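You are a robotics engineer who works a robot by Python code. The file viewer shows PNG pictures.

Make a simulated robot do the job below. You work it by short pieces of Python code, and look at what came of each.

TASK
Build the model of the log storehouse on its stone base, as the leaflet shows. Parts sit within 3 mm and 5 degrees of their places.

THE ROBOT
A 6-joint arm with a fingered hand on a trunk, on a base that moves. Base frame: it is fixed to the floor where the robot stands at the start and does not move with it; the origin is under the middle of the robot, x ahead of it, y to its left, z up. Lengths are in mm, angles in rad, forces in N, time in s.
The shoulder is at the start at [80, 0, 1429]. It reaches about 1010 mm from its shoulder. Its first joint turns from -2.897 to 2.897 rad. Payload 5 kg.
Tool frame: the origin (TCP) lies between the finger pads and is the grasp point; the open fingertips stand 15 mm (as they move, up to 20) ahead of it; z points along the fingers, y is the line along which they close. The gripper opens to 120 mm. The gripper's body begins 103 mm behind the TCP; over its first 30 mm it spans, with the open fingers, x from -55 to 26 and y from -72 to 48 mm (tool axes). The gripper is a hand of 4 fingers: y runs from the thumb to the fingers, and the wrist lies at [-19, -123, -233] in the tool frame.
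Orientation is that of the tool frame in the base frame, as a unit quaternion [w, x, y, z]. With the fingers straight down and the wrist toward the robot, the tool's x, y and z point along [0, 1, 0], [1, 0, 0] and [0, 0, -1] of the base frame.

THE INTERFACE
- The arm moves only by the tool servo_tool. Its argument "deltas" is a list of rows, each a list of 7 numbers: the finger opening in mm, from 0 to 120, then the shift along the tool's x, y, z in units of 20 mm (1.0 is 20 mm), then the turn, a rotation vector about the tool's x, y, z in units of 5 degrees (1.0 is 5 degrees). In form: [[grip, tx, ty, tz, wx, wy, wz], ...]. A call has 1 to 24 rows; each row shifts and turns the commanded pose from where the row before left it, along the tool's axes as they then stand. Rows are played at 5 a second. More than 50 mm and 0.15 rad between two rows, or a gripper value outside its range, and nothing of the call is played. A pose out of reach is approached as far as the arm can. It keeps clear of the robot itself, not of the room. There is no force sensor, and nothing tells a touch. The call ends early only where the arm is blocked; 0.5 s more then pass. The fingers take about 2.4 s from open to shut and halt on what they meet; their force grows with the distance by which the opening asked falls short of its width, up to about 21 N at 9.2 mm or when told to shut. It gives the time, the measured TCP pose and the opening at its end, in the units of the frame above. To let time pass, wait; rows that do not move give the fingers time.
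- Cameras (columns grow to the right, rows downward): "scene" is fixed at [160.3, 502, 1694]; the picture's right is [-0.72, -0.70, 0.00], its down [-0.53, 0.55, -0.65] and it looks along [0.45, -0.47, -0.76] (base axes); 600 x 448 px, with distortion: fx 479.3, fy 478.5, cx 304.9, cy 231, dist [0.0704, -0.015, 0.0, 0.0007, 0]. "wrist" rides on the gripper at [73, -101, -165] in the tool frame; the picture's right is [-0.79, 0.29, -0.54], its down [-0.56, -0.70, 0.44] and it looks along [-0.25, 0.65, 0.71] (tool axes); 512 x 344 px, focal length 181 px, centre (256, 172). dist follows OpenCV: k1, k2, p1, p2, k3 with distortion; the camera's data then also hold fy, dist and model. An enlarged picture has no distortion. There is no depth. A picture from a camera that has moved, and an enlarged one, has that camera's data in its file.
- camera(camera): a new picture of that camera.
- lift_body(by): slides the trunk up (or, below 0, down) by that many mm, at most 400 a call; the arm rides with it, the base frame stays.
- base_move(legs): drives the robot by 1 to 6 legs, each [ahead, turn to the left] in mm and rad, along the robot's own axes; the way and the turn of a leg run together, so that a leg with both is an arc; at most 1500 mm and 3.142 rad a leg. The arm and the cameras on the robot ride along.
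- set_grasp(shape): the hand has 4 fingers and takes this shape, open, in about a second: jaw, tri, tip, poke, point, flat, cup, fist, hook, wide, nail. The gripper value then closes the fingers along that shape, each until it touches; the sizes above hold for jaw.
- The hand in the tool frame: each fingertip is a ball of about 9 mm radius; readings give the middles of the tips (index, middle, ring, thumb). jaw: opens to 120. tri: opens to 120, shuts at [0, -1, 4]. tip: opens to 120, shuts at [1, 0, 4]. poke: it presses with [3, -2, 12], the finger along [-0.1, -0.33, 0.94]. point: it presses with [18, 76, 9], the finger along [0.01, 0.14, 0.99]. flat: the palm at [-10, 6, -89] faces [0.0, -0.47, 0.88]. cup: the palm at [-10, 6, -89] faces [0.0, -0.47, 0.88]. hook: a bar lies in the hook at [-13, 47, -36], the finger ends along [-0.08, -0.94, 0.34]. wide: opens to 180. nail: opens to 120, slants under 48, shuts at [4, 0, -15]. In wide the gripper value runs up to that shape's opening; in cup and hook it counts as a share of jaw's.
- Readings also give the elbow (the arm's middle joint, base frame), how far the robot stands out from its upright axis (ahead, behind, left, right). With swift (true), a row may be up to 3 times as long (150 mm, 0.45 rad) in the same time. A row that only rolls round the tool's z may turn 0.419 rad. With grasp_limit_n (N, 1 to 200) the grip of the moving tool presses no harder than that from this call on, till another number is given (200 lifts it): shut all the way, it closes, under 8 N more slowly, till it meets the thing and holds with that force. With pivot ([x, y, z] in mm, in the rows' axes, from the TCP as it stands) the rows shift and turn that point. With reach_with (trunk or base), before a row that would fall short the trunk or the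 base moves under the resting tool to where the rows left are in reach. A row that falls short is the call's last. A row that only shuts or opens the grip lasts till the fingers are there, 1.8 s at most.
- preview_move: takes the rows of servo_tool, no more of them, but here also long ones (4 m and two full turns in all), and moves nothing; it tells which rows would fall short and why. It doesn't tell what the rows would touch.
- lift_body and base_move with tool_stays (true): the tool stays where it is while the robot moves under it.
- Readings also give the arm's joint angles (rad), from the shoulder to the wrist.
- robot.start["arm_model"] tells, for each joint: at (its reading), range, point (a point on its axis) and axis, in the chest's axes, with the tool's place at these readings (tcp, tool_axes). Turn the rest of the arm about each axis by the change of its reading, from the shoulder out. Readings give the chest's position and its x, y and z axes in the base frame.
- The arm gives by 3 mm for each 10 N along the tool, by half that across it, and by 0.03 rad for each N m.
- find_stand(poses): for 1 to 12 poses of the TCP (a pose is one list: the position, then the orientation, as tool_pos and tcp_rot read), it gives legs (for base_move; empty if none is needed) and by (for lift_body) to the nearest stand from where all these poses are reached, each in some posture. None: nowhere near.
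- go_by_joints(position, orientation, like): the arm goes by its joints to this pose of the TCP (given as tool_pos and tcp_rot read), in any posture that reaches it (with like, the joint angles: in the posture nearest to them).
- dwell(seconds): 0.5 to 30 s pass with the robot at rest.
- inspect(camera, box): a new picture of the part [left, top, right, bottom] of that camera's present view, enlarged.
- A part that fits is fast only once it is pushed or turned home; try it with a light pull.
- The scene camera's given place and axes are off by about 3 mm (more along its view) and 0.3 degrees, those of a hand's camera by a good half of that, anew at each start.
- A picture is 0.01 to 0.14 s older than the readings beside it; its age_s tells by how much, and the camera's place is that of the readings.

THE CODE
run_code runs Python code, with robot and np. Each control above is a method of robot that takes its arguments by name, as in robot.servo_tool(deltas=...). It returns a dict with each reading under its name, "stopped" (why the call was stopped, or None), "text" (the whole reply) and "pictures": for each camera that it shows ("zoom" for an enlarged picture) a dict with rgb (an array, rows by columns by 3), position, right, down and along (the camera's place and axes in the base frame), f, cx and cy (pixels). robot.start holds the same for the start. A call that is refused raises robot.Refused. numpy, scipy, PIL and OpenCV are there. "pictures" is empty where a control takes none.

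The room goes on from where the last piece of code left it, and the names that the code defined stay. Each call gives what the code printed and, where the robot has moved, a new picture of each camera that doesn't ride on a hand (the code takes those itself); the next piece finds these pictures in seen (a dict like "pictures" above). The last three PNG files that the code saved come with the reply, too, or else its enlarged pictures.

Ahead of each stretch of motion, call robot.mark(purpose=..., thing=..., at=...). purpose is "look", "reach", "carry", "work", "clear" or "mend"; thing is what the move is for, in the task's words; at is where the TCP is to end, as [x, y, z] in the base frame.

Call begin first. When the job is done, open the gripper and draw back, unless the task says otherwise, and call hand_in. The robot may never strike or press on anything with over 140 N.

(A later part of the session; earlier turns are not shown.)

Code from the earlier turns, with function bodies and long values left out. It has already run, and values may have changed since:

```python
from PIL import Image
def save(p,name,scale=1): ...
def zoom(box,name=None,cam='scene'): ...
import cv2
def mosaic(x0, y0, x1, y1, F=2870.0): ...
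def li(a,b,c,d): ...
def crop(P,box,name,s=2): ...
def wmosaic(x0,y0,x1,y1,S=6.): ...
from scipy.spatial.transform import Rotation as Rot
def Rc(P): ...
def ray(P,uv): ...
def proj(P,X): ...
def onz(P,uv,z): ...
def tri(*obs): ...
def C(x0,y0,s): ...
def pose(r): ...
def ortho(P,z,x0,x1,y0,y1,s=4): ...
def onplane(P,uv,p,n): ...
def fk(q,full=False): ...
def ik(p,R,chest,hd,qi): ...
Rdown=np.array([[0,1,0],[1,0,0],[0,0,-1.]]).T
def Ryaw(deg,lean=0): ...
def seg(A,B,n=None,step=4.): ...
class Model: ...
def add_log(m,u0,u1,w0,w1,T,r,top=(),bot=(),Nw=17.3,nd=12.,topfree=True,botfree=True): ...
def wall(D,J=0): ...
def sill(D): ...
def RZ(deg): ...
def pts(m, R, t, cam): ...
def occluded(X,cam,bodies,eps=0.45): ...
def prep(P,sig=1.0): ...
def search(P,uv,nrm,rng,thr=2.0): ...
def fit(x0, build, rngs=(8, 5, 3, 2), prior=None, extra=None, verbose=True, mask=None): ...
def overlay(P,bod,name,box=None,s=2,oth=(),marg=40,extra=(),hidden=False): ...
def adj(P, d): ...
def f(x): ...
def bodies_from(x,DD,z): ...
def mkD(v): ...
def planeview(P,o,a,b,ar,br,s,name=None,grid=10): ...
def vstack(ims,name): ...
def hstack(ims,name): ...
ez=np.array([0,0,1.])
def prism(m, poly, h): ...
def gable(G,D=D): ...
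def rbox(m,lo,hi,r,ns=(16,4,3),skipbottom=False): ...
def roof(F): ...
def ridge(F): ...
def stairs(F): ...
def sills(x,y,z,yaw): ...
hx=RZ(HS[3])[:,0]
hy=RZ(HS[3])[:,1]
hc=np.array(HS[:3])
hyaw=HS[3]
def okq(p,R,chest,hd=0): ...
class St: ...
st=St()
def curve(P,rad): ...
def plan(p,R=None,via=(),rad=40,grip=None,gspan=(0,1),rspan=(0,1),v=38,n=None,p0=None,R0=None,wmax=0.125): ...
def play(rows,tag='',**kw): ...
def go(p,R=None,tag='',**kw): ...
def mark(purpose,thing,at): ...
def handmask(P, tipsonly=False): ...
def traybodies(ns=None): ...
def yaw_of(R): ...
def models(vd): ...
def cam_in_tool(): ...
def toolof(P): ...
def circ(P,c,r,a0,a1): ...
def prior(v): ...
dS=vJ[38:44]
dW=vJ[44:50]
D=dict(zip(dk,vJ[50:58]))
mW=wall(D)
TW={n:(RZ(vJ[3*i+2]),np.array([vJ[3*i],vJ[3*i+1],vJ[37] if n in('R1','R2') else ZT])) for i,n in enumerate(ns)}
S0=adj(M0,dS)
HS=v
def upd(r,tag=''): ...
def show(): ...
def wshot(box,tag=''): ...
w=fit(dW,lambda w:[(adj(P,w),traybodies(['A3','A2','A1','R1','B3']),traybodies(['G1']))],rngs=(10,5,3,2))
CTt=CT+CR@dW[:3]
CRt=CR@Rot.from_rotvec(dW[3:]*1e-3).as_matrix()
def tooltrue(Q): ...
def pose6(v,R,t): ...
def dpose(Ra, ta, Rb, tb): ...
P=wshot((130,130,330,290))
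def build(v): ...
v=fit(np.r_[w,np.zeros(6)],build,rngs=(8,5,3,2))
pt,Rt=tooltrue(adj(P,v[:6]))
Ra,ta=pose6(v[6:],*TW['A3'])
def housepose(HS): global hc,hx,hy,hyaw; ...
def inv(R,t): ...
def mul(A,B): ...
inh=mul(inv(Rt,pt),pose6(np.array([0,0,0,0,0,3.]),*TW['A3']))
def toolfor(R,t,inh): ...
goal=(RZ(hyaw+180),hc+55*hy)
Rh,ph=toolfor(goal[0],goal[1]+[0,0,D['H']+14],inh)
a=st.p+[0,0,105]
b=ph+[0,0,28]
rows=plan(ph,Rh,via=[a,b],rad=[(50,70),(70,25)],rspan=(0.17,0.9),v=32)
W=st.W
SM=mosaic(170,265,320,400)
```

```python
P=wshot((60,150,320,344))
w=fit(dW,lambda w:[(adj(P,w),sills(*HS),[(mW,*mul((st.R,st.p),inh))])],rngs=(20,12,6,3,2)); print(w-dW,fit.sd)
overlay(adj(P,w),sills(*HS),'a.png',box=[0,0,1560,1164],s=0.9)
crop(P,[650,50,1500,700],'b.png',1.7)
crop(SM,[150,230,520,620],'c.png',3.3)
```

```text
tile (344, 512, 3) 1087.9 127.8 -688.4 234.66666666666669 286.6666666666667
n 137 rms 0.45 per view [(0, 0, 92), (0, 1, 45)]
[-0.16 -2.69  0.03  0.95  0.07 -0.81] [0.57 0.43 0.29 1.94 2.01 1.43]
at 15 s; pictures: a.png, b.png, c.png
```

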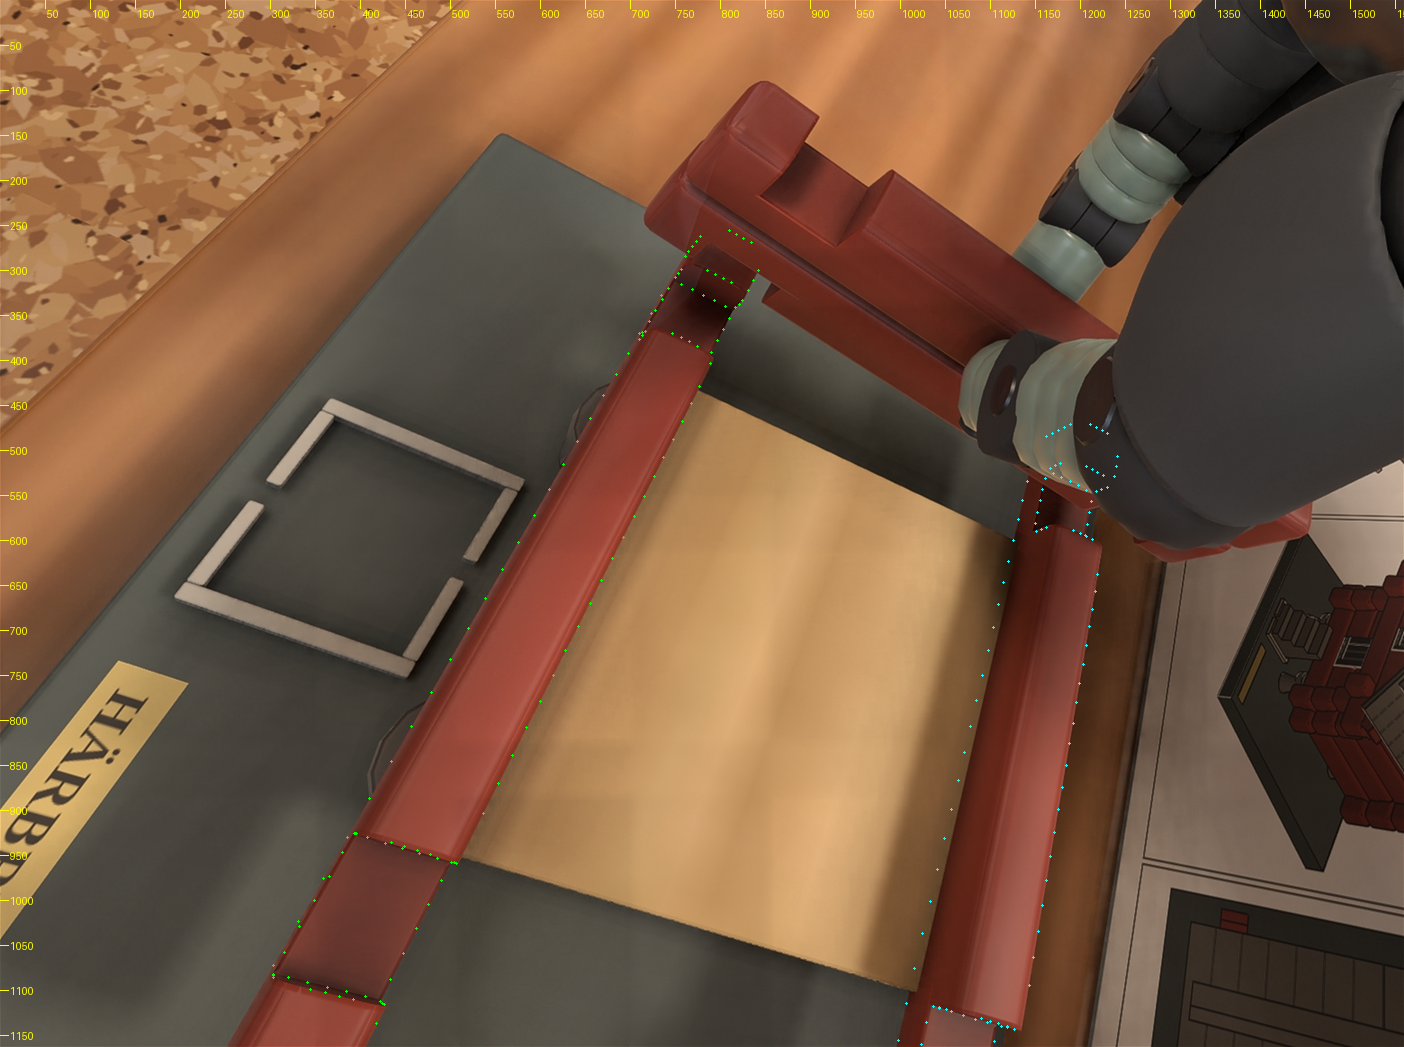

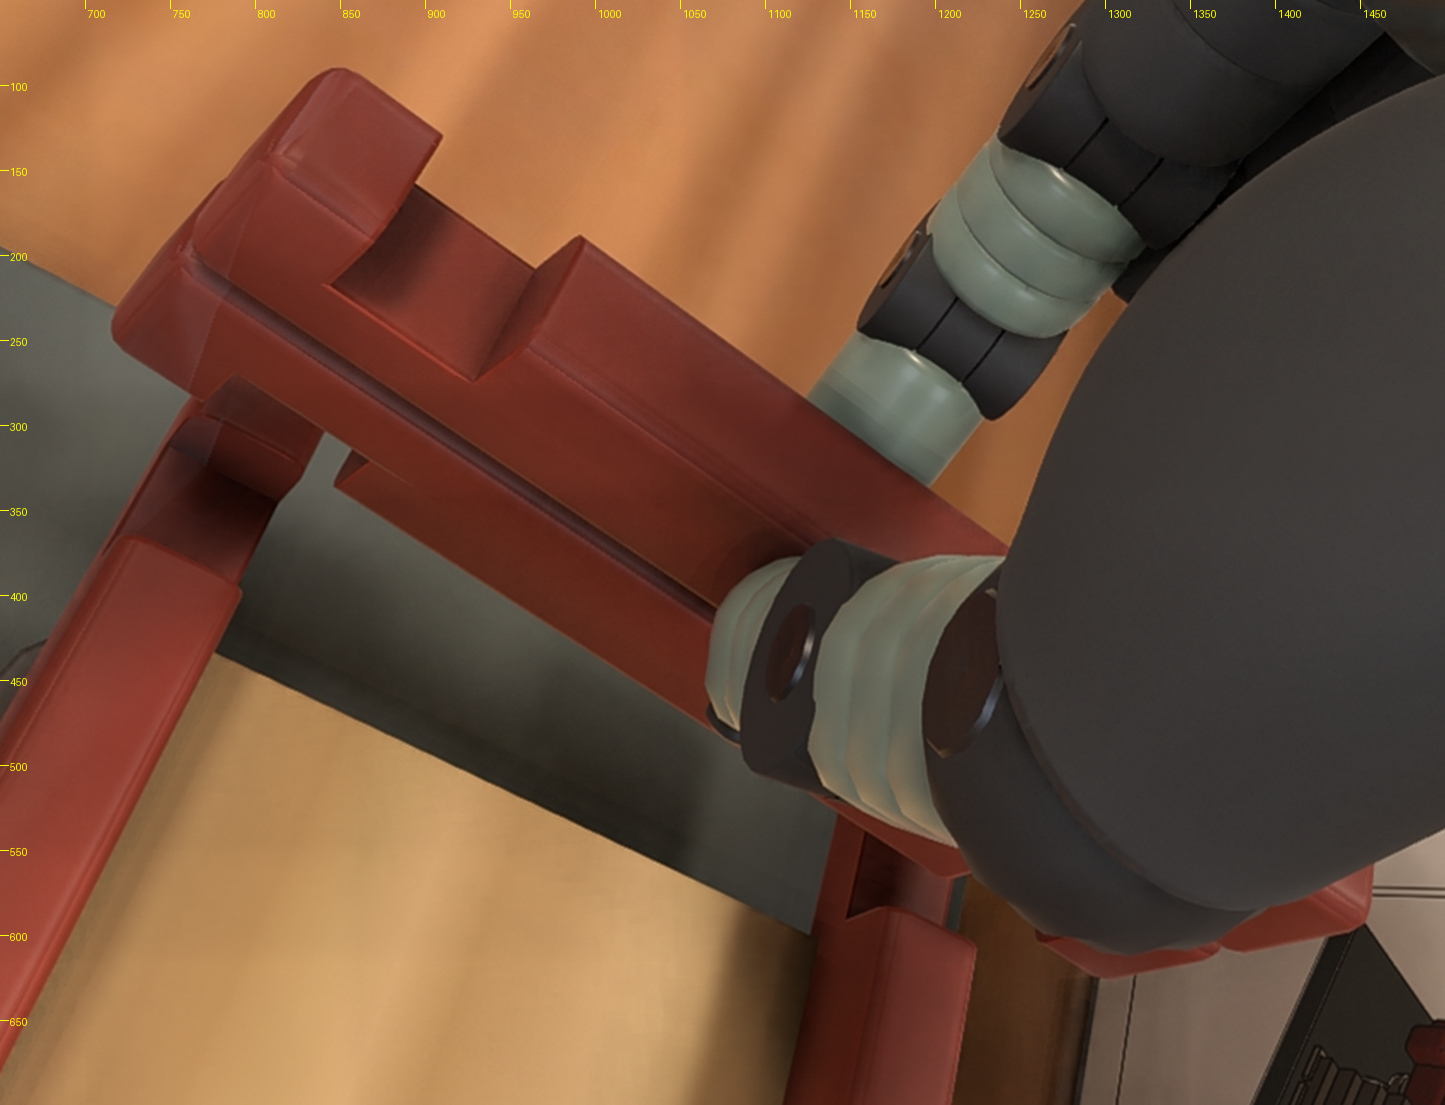

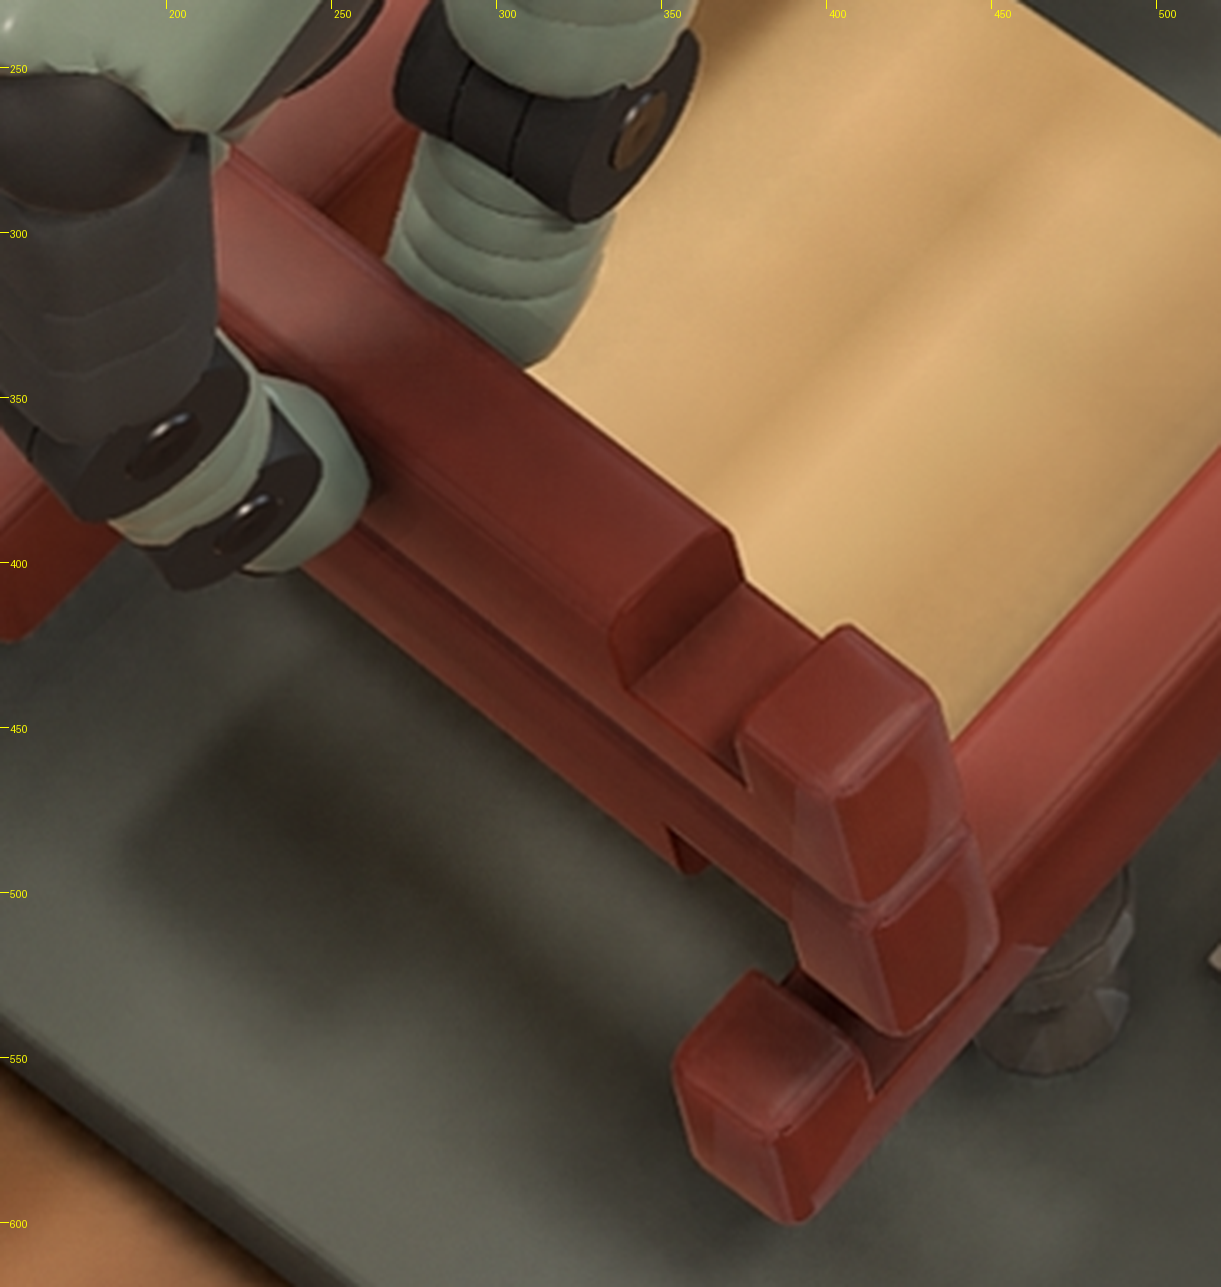

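```python
def score(views,bi_sel=None,rng=2.5):
    tot=0;cnt=0
    for P,bod,oth in views:
        for bi,(m,R,t) in enumerate(bod):
            if bi_sel is not None and bi not in bi_sel: continue
            X,Dw,ok=pts(m,R,t,P['position']); ok&=~occluded(X,P['position'],list(bod)+list(oth))
            uv=proj(P,X); d=proj(P,X+0.5*Dw)-uv; d/=np.linalg.norm(d,axis=1)[:,None]+1e-9
            H,W=P['rgb'].shape[:2]; ok&=(uv[:,0]>5)&(uv[:,1]>5)&(uv[:,0]<W-5)&(uv[:,1]<H-5)
            if 'mask' in P: ok&=~P['mask'][uv[:,1].clip(0,H-1).astype(int),uv[:,0].clip(0,W-1).astype(int)]
            if not ok.any(): continue
            s,k,b=search(P,uv[ok],np.stack([-d[ok,1],d[ok,0]],1),rng*P.get('k',1))
            tot+=np.sum(k*np.minimum(b/6,1)*np.exp(-0.5*(s/(1.0*P.get('k',1)))**2)); cnt+=ok.sum()
    return tot,cnt
def lpose(v,R,t,c=np.zeros(3)):
    # change in the part's own axes, about its point c
    dR=Rot.from_rotvec(np.radians(v[3:6])).as_matrix(); R2=R@dR
    return R2,t+R@(c+v[:3])-R2@c
def redmask(P,dil=5):
    a=cv2.GaussianBlur(P['rgb'],(0,0),1.5).astype(float); r,g,b=a[...,0],a[...,1],a[...,2]
    red=((r>1.35*g)&(g<1.45*b+8)&(r>25)).astype(np.uint8)
    return cv2.dilate(red,np.ones((2*dil+1,2*dil+1)))>0
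def measure(m,T0,static,views,c=np.array([0,0,40.]),starts=None,sig=(3,3,3,6,6,6),rngs=(14,8,4,2.5,2),verbose=True):
    # views: cameras already adjusted; returns the part's pose
    best=None; sig=np.array(sig,float)
    for s0 in (starts if starts is not None else [np.zeros(6)]):
        b=lambda v:[(P,[(m,*lpose(v,*T0,c))],static) for P in views]
        try: v=fit(np.array(s0,float),b,rngs=rngs,prior=lambda v:v/sig*0.5,verbose=False)
        except Exception as e: continue
        sc_,n=score(b(v))
        if verbose: print('  ',v,round(sc_,1),n)
        if best is None or sc_>best[0]: best=(sc_,v,fit.sd)
    if verbose: print('sd',best[2])
    return lpose(best[1],*T0,c)
Sv=adj(SM,dS); Wv=adj(P,w); Wv['k']=1.4
Sv['mask']=~redmask(Sv); Wv['mask']=P['mask']|~redmask(Wv)
T0_=mul(tooltrue(Wv)[::-1],inh)
Th=measure(mW,T0_,sills(*HS),[Sv,Wv],starts=[[0,0,0,a,0,b] for a in (0,5,10) for b in (-2,2)])
print('held vs goal',dpose(*Th,*goal))
overlay(Sv,[(mW,*Th)]+sills(*HS),'a.png',box=[100,200,700,620],s=2.2); overlay(Wv,[(mW,*Th)]+sills(*HS),'b.png',box=[650,50,1500,700],s=1.6)
```

```text
[-0.83  0.82 -0.22 -1.17 -4.41 -3.52] 152.1 176
   [-1.   -0.87  2.82  1.55 -1.46  1.92] 51.6 169
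   [-0.83  0.82 -0.22 -1.17 -4.41 -3.52] 152.1 176
   [-0.97 -1.13  2.86  7.55 -1.96  2.14] 43.7 149
   [-0.77  1.3   0.24  9.91 -4.75 -3.16] 93.8 159
   [-1.93  2.4  -2.95  9.84 -1.14 -2.37] 56.7 153
sd [0.05 0.08 0.12 0.13 0.12 0.08]
held vs goal [ 0.29 -1.38 38.94 -1.32 -4.4  -3.68]
at 15 s; pictures: a.png, b.png
```

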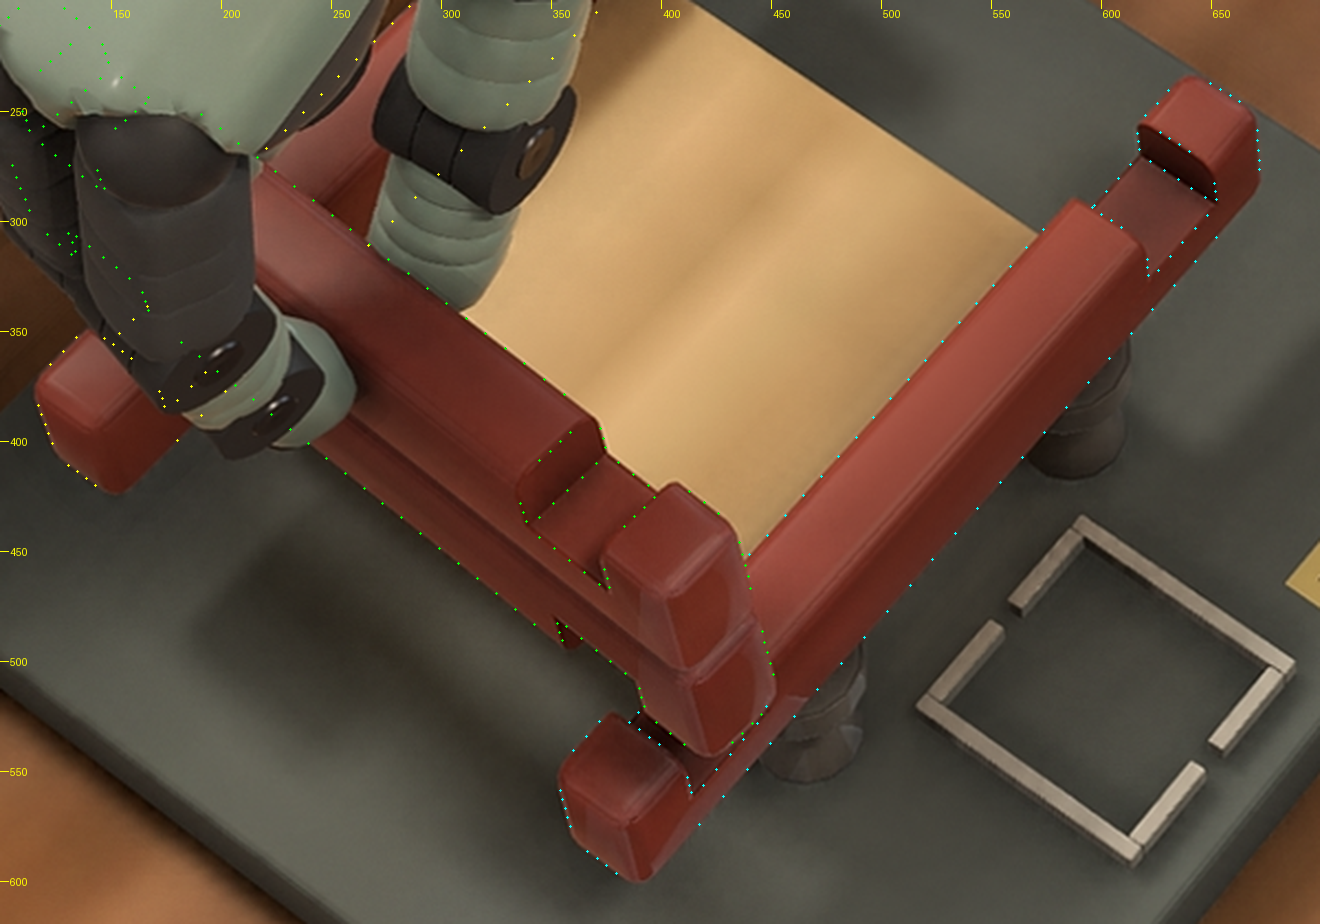

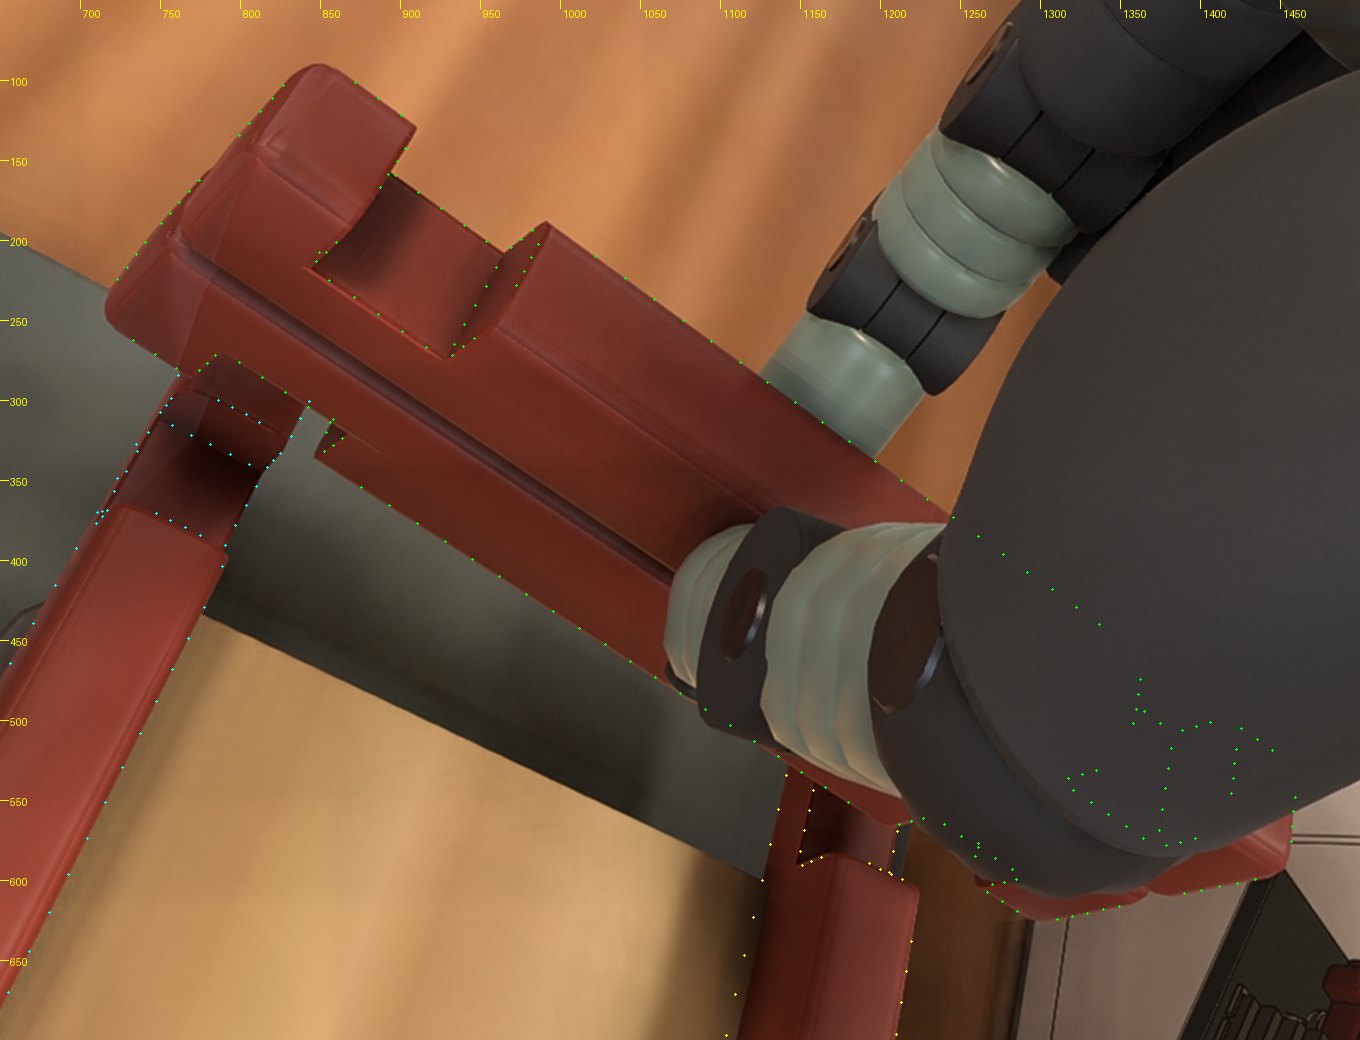

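```python
def settrue(Q):
    st.p,st.R=tooltrue(Q)
def moveheld(Th,Tg,**kw):
    inh=mul(inv(st.R,st.p),Th); Rn,pn=toolfor(*Tg,inh)
    rows=plan(pn,Rn,**kw); play(rows); st.pred=(Rn,pn); st.inh=inh
    return rows
def up(T,h): return T[0],T[1]+np.array([0,0,h])
def look(static,held,sbox=(185,280,300,375),wbox=(100,150,320,344),extra_static=()):
    # new pictures; the wrist camera is fitted on the standing parts
    SM=mosaic(*sbox); Sv=adj(SM,dS); Sv['mask']=~redmask(Sv)
    P=wshot(wbox); P['mask']=P['mask']|~redmask(P); P['k']=1.4
    best=None
    starts=[dW]
    if getattr(st,'pred',None) is not None:
        Rn,pn=st.pred; Rq=Rn@CRt; pq=pn+Rn@CTt
        starts.append(np.r_[Rc(P).T@(pq-P['position']),1e3*Rot.from_matrix(Rc(P).T@Rq).as_rotvec()])
    for w0 in starts:
        b=lambda w:[(adj(P,w),static,held)]
        w=fit(w0,b,rngs=(12,6,3,2),prior=lambda w:(w-dW)/np.array([2,2,2,5,5,5.])*0.7,verbose=False); s_,n=score(b(w))
        if best is None or s_>best[0]: best=(s_,n,w,fit.sd)
    print('wrist fit',round(best[0]),best[1],best[2]-dW,'sd',best[3])
    Wv=adj(P,best[2]); settrue(Wv)
    if getattr(st,'pred',None) is not None: print('tool vs commanded',st.p-st.pred[1],np.degrees(Rot.from_matrix(st.R@st.pred[0].T).as_rotvec()))
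    return Sv,Wv
def report(Th,goal):
    d=dpose(*Th,*goal); print('held vs goal',d)
    for u in (55,-55): print(' notch',u,goal[0].T@(Th[1]+Th[0]@np.array([u,0,6.])-goal[1])-[u,0,6])
settrue(Wv)
moveheld(Th,up(goal,19),v=8,wmax=0.03)
Sv,Wv=look(sills(*HS),[(mW,*up(goal,19))])
Th=measure(mW,mul((st.R,st.p),st.inh),sills(*HS),[Sv,Wv],starts=[[0,0,0,0,a,b] for a in (0,-4) for b in (-1.5,1.5)])
report(Th,goal)
overlay(Sv,[(mW,*Th)],'a.png',oth=sills(*HS),s=2.2); overlay(Wv,[(mW,*Th)],'b.png',oth=sills(*HS),s=1.4)
```

```text
t 16.6 p [616.19 288.76 855.39] read-cam [-2.89  0.44  0.61] zyx [98.7  -2.79 -4.47] grip 10.9 tips [[2.4, 12.6, 5.5], [-11.6, -2.0, -69.9], [-33.5, -5.9, -78.0], [1.1, -15.4, 3.1]] q [-0.307, 0.325, 0.0, 1.442, 0.67, -1.56, -1.37] chest [72.6, 0.9, 1429.9]
tile (344, 512, 3) 1087.9 127.8 -688.4 234.66666666666669 286.6666666666667
wrist fit 116 150 [ 0.37 -1.7   0.43  2.35 -0.8  -0.9 ] sd [0.5  0.44 0.29 2.14 2.23 1.27]
tool vs commanded [ 1.54  0.13 -1.08] [-0.13 -0.2   0.25]
   [-0.06 -0.11  0.04 -0.19 -0.24  0.36] 152.4 178
   [-0.07 -0.1  -0.01 -0.15 -0.28  0.35] 152.0 178
   [-0.07 -0.1  -0.01 -0.15 -0.28  0.35] 152.0 178
   [-0.07 -0.1  -0.01 -0.15 -0.28  0.35] 152.0 178
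sd [0.05 0.07 0.13 0.14 0.12 0.07]
held vs goal [-1.58 -0.05 17.96 -0.04 -0.06  0.61]
 notch 55 [-1.59  0.55 18.02]
 notch -55 [-1.58 -0.63 17.9 ]
at 17 s; pictures: scene, a.png, b.png
```

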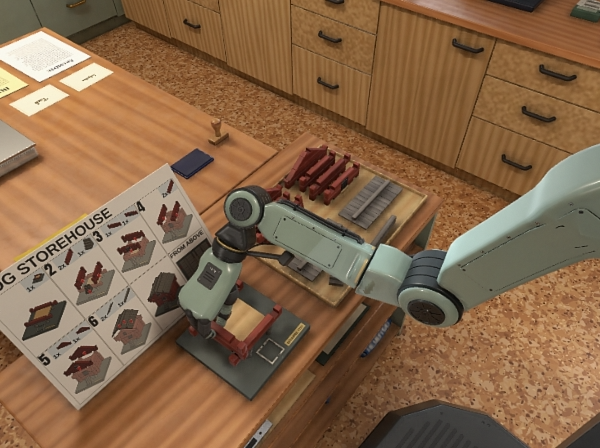

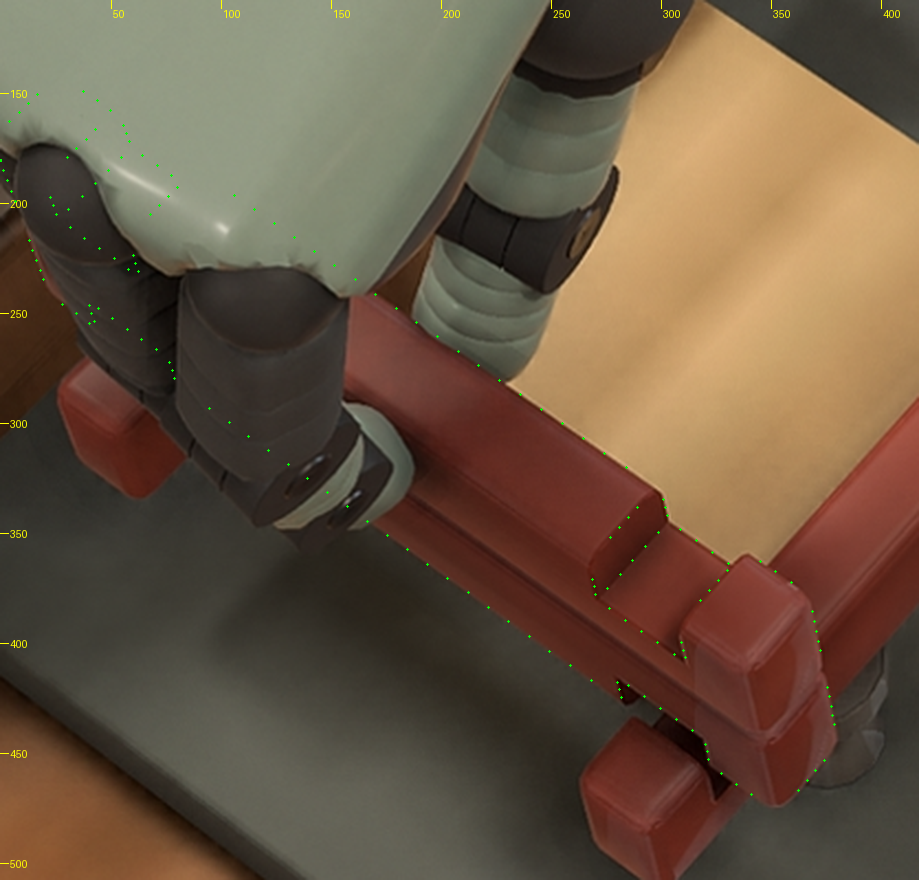

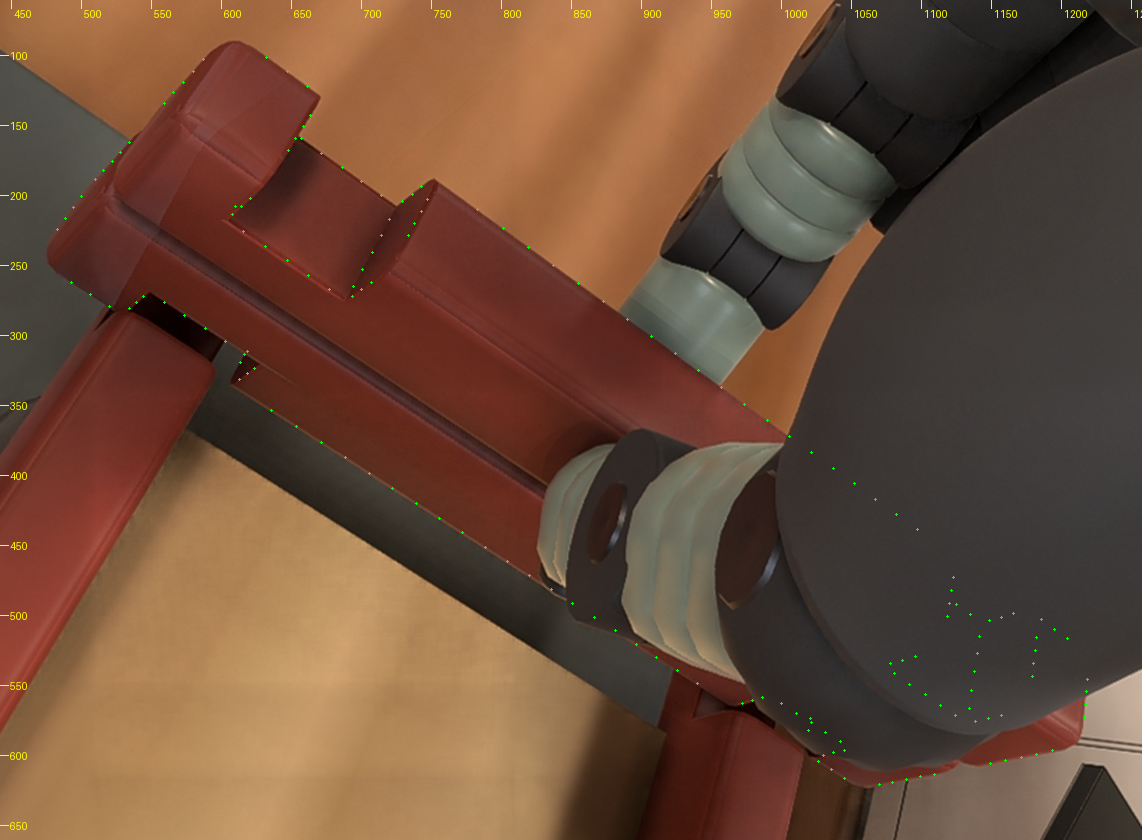

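```python
Pa=P; wa_=w   # earlier wrist view over the sills
Pa['mask']=Pa['mask']|~redmask(Pa); Pa['k']=1.4
S0m=dict(S0); S0m['mask']=~redmask(S0)
def sills2(v):
    DD=dict(D); DD['S']=v[8]; DD['Nw']=v[9]; DD['Lh']=v[10]; DD['H']=v[11]; DD['nd']=v[12]; m=sill(DD)
    R=RZ(v[3]); c=np.array(v[:3])
    out=[(m,RZ(v[3]+90+s*v[4]),c+s*(v[5]*R[:,0]+v[6]*R[:,1]+v[7]*ez)) for s in (-1,1)]
    return out
flo=Model(); flo.box([-47,-46,0],[47,46,8]); floorB=(flo,RZ(hyaw),hc)
def build(v):
    B=sills2(v)
    return [(S0m,B,[floorB]),(adj(Pa,v[13:19]),B,[floorB,(mW,*mul(tooltrue(adj(Pa,wa_))[::-1],st.inh))]),(adj(Wv,v[19:25]),B,[floorB,(mW,*Th)])]
x0=np.r_[HS,0,55,0,0,D['S'],D['Nw'],D['Lh'],D['H'],D['nd'],wa_,np.zeros(6)]
v=fit(x0,build,rngs=(4,3,2),prior=lambda v:np.r_[(v[13:19]-dW)/[2,2,2,5,5,5],v[19:25]/[2,2,2,5,5,5],(v[8]-55)/0.1,v[7]/0.1])
print(v[:13],fit.sd[:13],v[13:19]-dW,v[19:],sep='\n')
overlay(S0,sills2(v),'a.png',oth=[floorB],s=2.2)
```

```text
n 533 rms 0.37 per view [(0, 0, 130), (0, 1, 113), (1, 0, 109), (1, 1, 41), (2, 0, 89), (2, 1, 37)]
[621.99 234.53 794.72   7.81  -0.07  55.13  -0.08  -0.02  54.97  17.44  76.79  23.81  11.56]
[0.58 0.34 1.16 0.04 0.04 0.09 0.05 0.09 0.07 0.06 0.13 0.18 0.16]
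[-0.28 -2.14  0.1   1.31  0.78  0.05]
[-0.49  0.26  0.39 -1.32  0.72 -1.  ]
at 17 s; pictures: a.png
```

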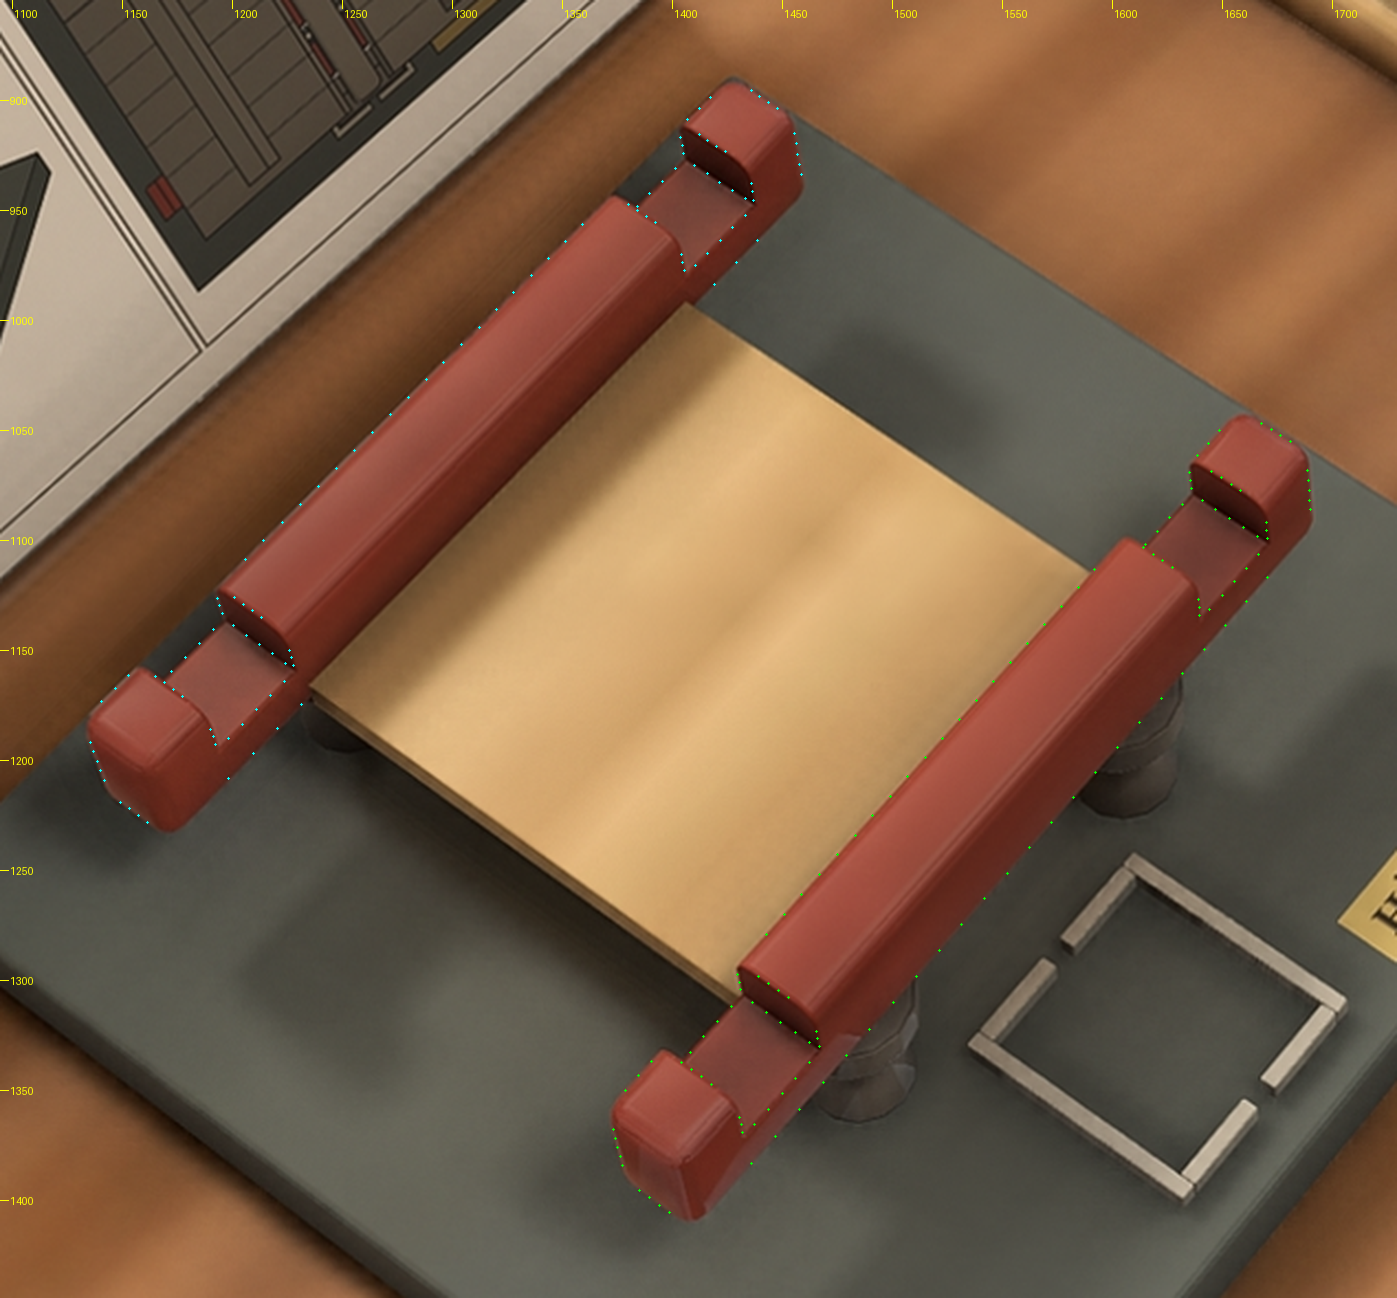

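```python
STAT=sills(*HS)+[floorB]
flo.add([0,0,-50],[1,0,-50],2); flo.done()
def step(m,Th,goal,h,static,starts=None,c=np.array([0,0,40.]),pics=True,v=6,**kw):
    moveheld(Th,up(goal,h),v=v,wmax=0.04)
    Sv,Wv=look(static,[(m,*up(goal,h))],**kw)
    Th=measure(m,mul((st.R,st.p),st.inh),static,[Sv,Wv],starts=starts,c=c,rngs=(8,4,2.5,2))
    report(Th,goal); print('in hand change',dpose(*mul(inv(st.R,st.p),Th),*st.inh))
    if pics: overlay(Sv,[(m,*Th)],'a.png',oth=static,s=2); overlay(Wv,[(m,*Th)],'b.png',oth=static,s=1.1)
    st.Sv,st.Wv=Sv,Wv
    return Th
Th=step(mW,Th,goal,14.5,STAT,pics=False)
```

```text
t 17.1 p [614.68 287.66 854.57] read-cam [-2.28  0.84  0.43] zyx [98.18 -2.78 -4.33] grip 10.9 tips [[2.4, 12.6, 5.5], [-11.6, -2.0, -69.9], [-33.5, -5.9, -78.0], [1.1, -15.4, 3.1]] q [-0.309, 0.319, 0.0, 1.443, 0.668, -1.552, -1.361] chest [72.5, 0.8, 1429.9]
tile (344, 512, 3) 1087.9 127.8 -688.4 234.66666666666669 286.6666666666667
wrist fit 114 130 [ 0.75 -1.92  1.82  0.9   0.47  0.53] sd [0.49 0.46 0.29 2.2  2.23 1.29]
tool vs commanded [0.83 0.26 2.07] [ 0.01  0.19 -0.04]
   [-0.03  0.02 -0.09  0.35 -0.07  0.6 ] 151.3 179
sd [0.05 0.07 0.13 0.14 0.12 0.07]
held vs goal [-0.7   0.09 16.49  0.31 -0.25  0.57]
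 notch 55 [-0.73  0.61 16.73]
 notch -55 [-0.72 -0.49 16.24]
in hand change [ 0.02  0.27 -0.09  0.35 -0.07  0.6 ]
at 17 s; pictures: scene, 227_zoom.png, 228_zoom.png, 229_zoom.png
```

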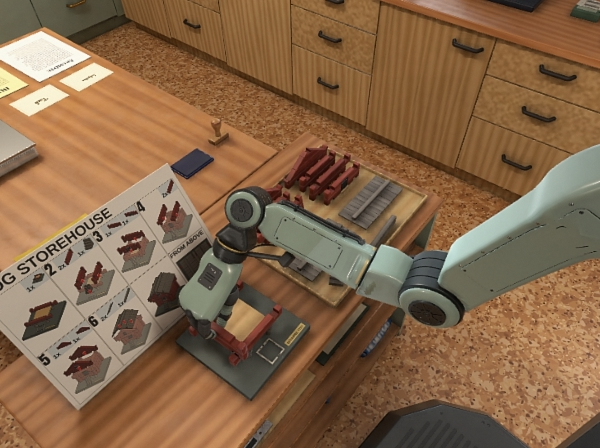

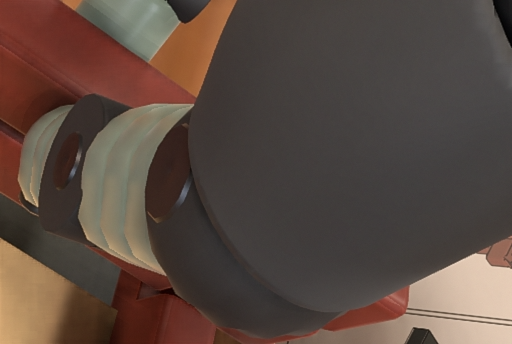

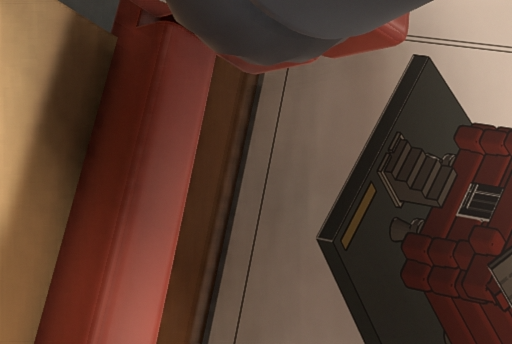

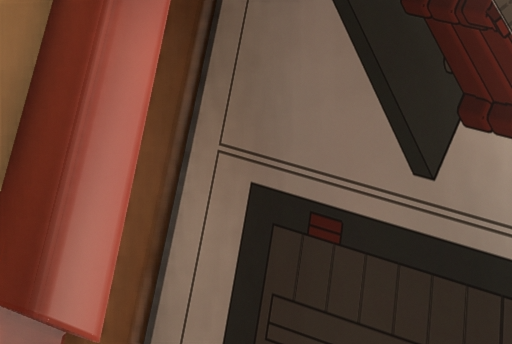

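```python
Wprev=Wv; Wv=st.Wv; Sv=st.Sv
def inhand_only(Wq,m,inh0,c=np.array([0,0,40.])):
    Rt,pt=tooltrue(Wq)[::-1]
    T=measure(m,mul((Rt,pt),inh0),STAT,[Wq],c=c,rngs=(6,3,2),verbose=False)
    return mul(inv(Rt,pt),T)
Pa2=adj(Pa,wa_)
for Q in (Pa2,Wprev,Wv): print(dpose(*inhand_only(Q,mW,st.inh),*st.inh))
a=Wprev['rgb'][50:700,450:1260].astype(float).mean(2); b=Wv['rgb'][50:700,450:1260].astype(float).mean(2)
Image.fromarray((np.stack([a,b,b],-1)*2).clip(0,255).astype(np.uint8)).resize((1215,975)).save('a.png')
crop(Wv,[440,200,740,440],'b.png',4); crop(Sv,[200,300,440,540],'c.png',4)
print(robot.camera(camera='wrist')['pictures']['wrist']['position'],st.W['position'],Wv['position'])
```

```text
[-0.02  0.09 -0.14  0.25  0.1  -0.11]
[ 0.04 -0.32 -0.14 -0.06 -0.12  0.3 ]
[ 0.04 -0.16 -0.15  0.19 -0.13  0.93]
[ 544.6  168.9 1008.6] [ 544.6  168.9 1008.6] [ 544.61  170.83 1007.08]
at 17 s; pictures: a.png, b.png, c.png
```

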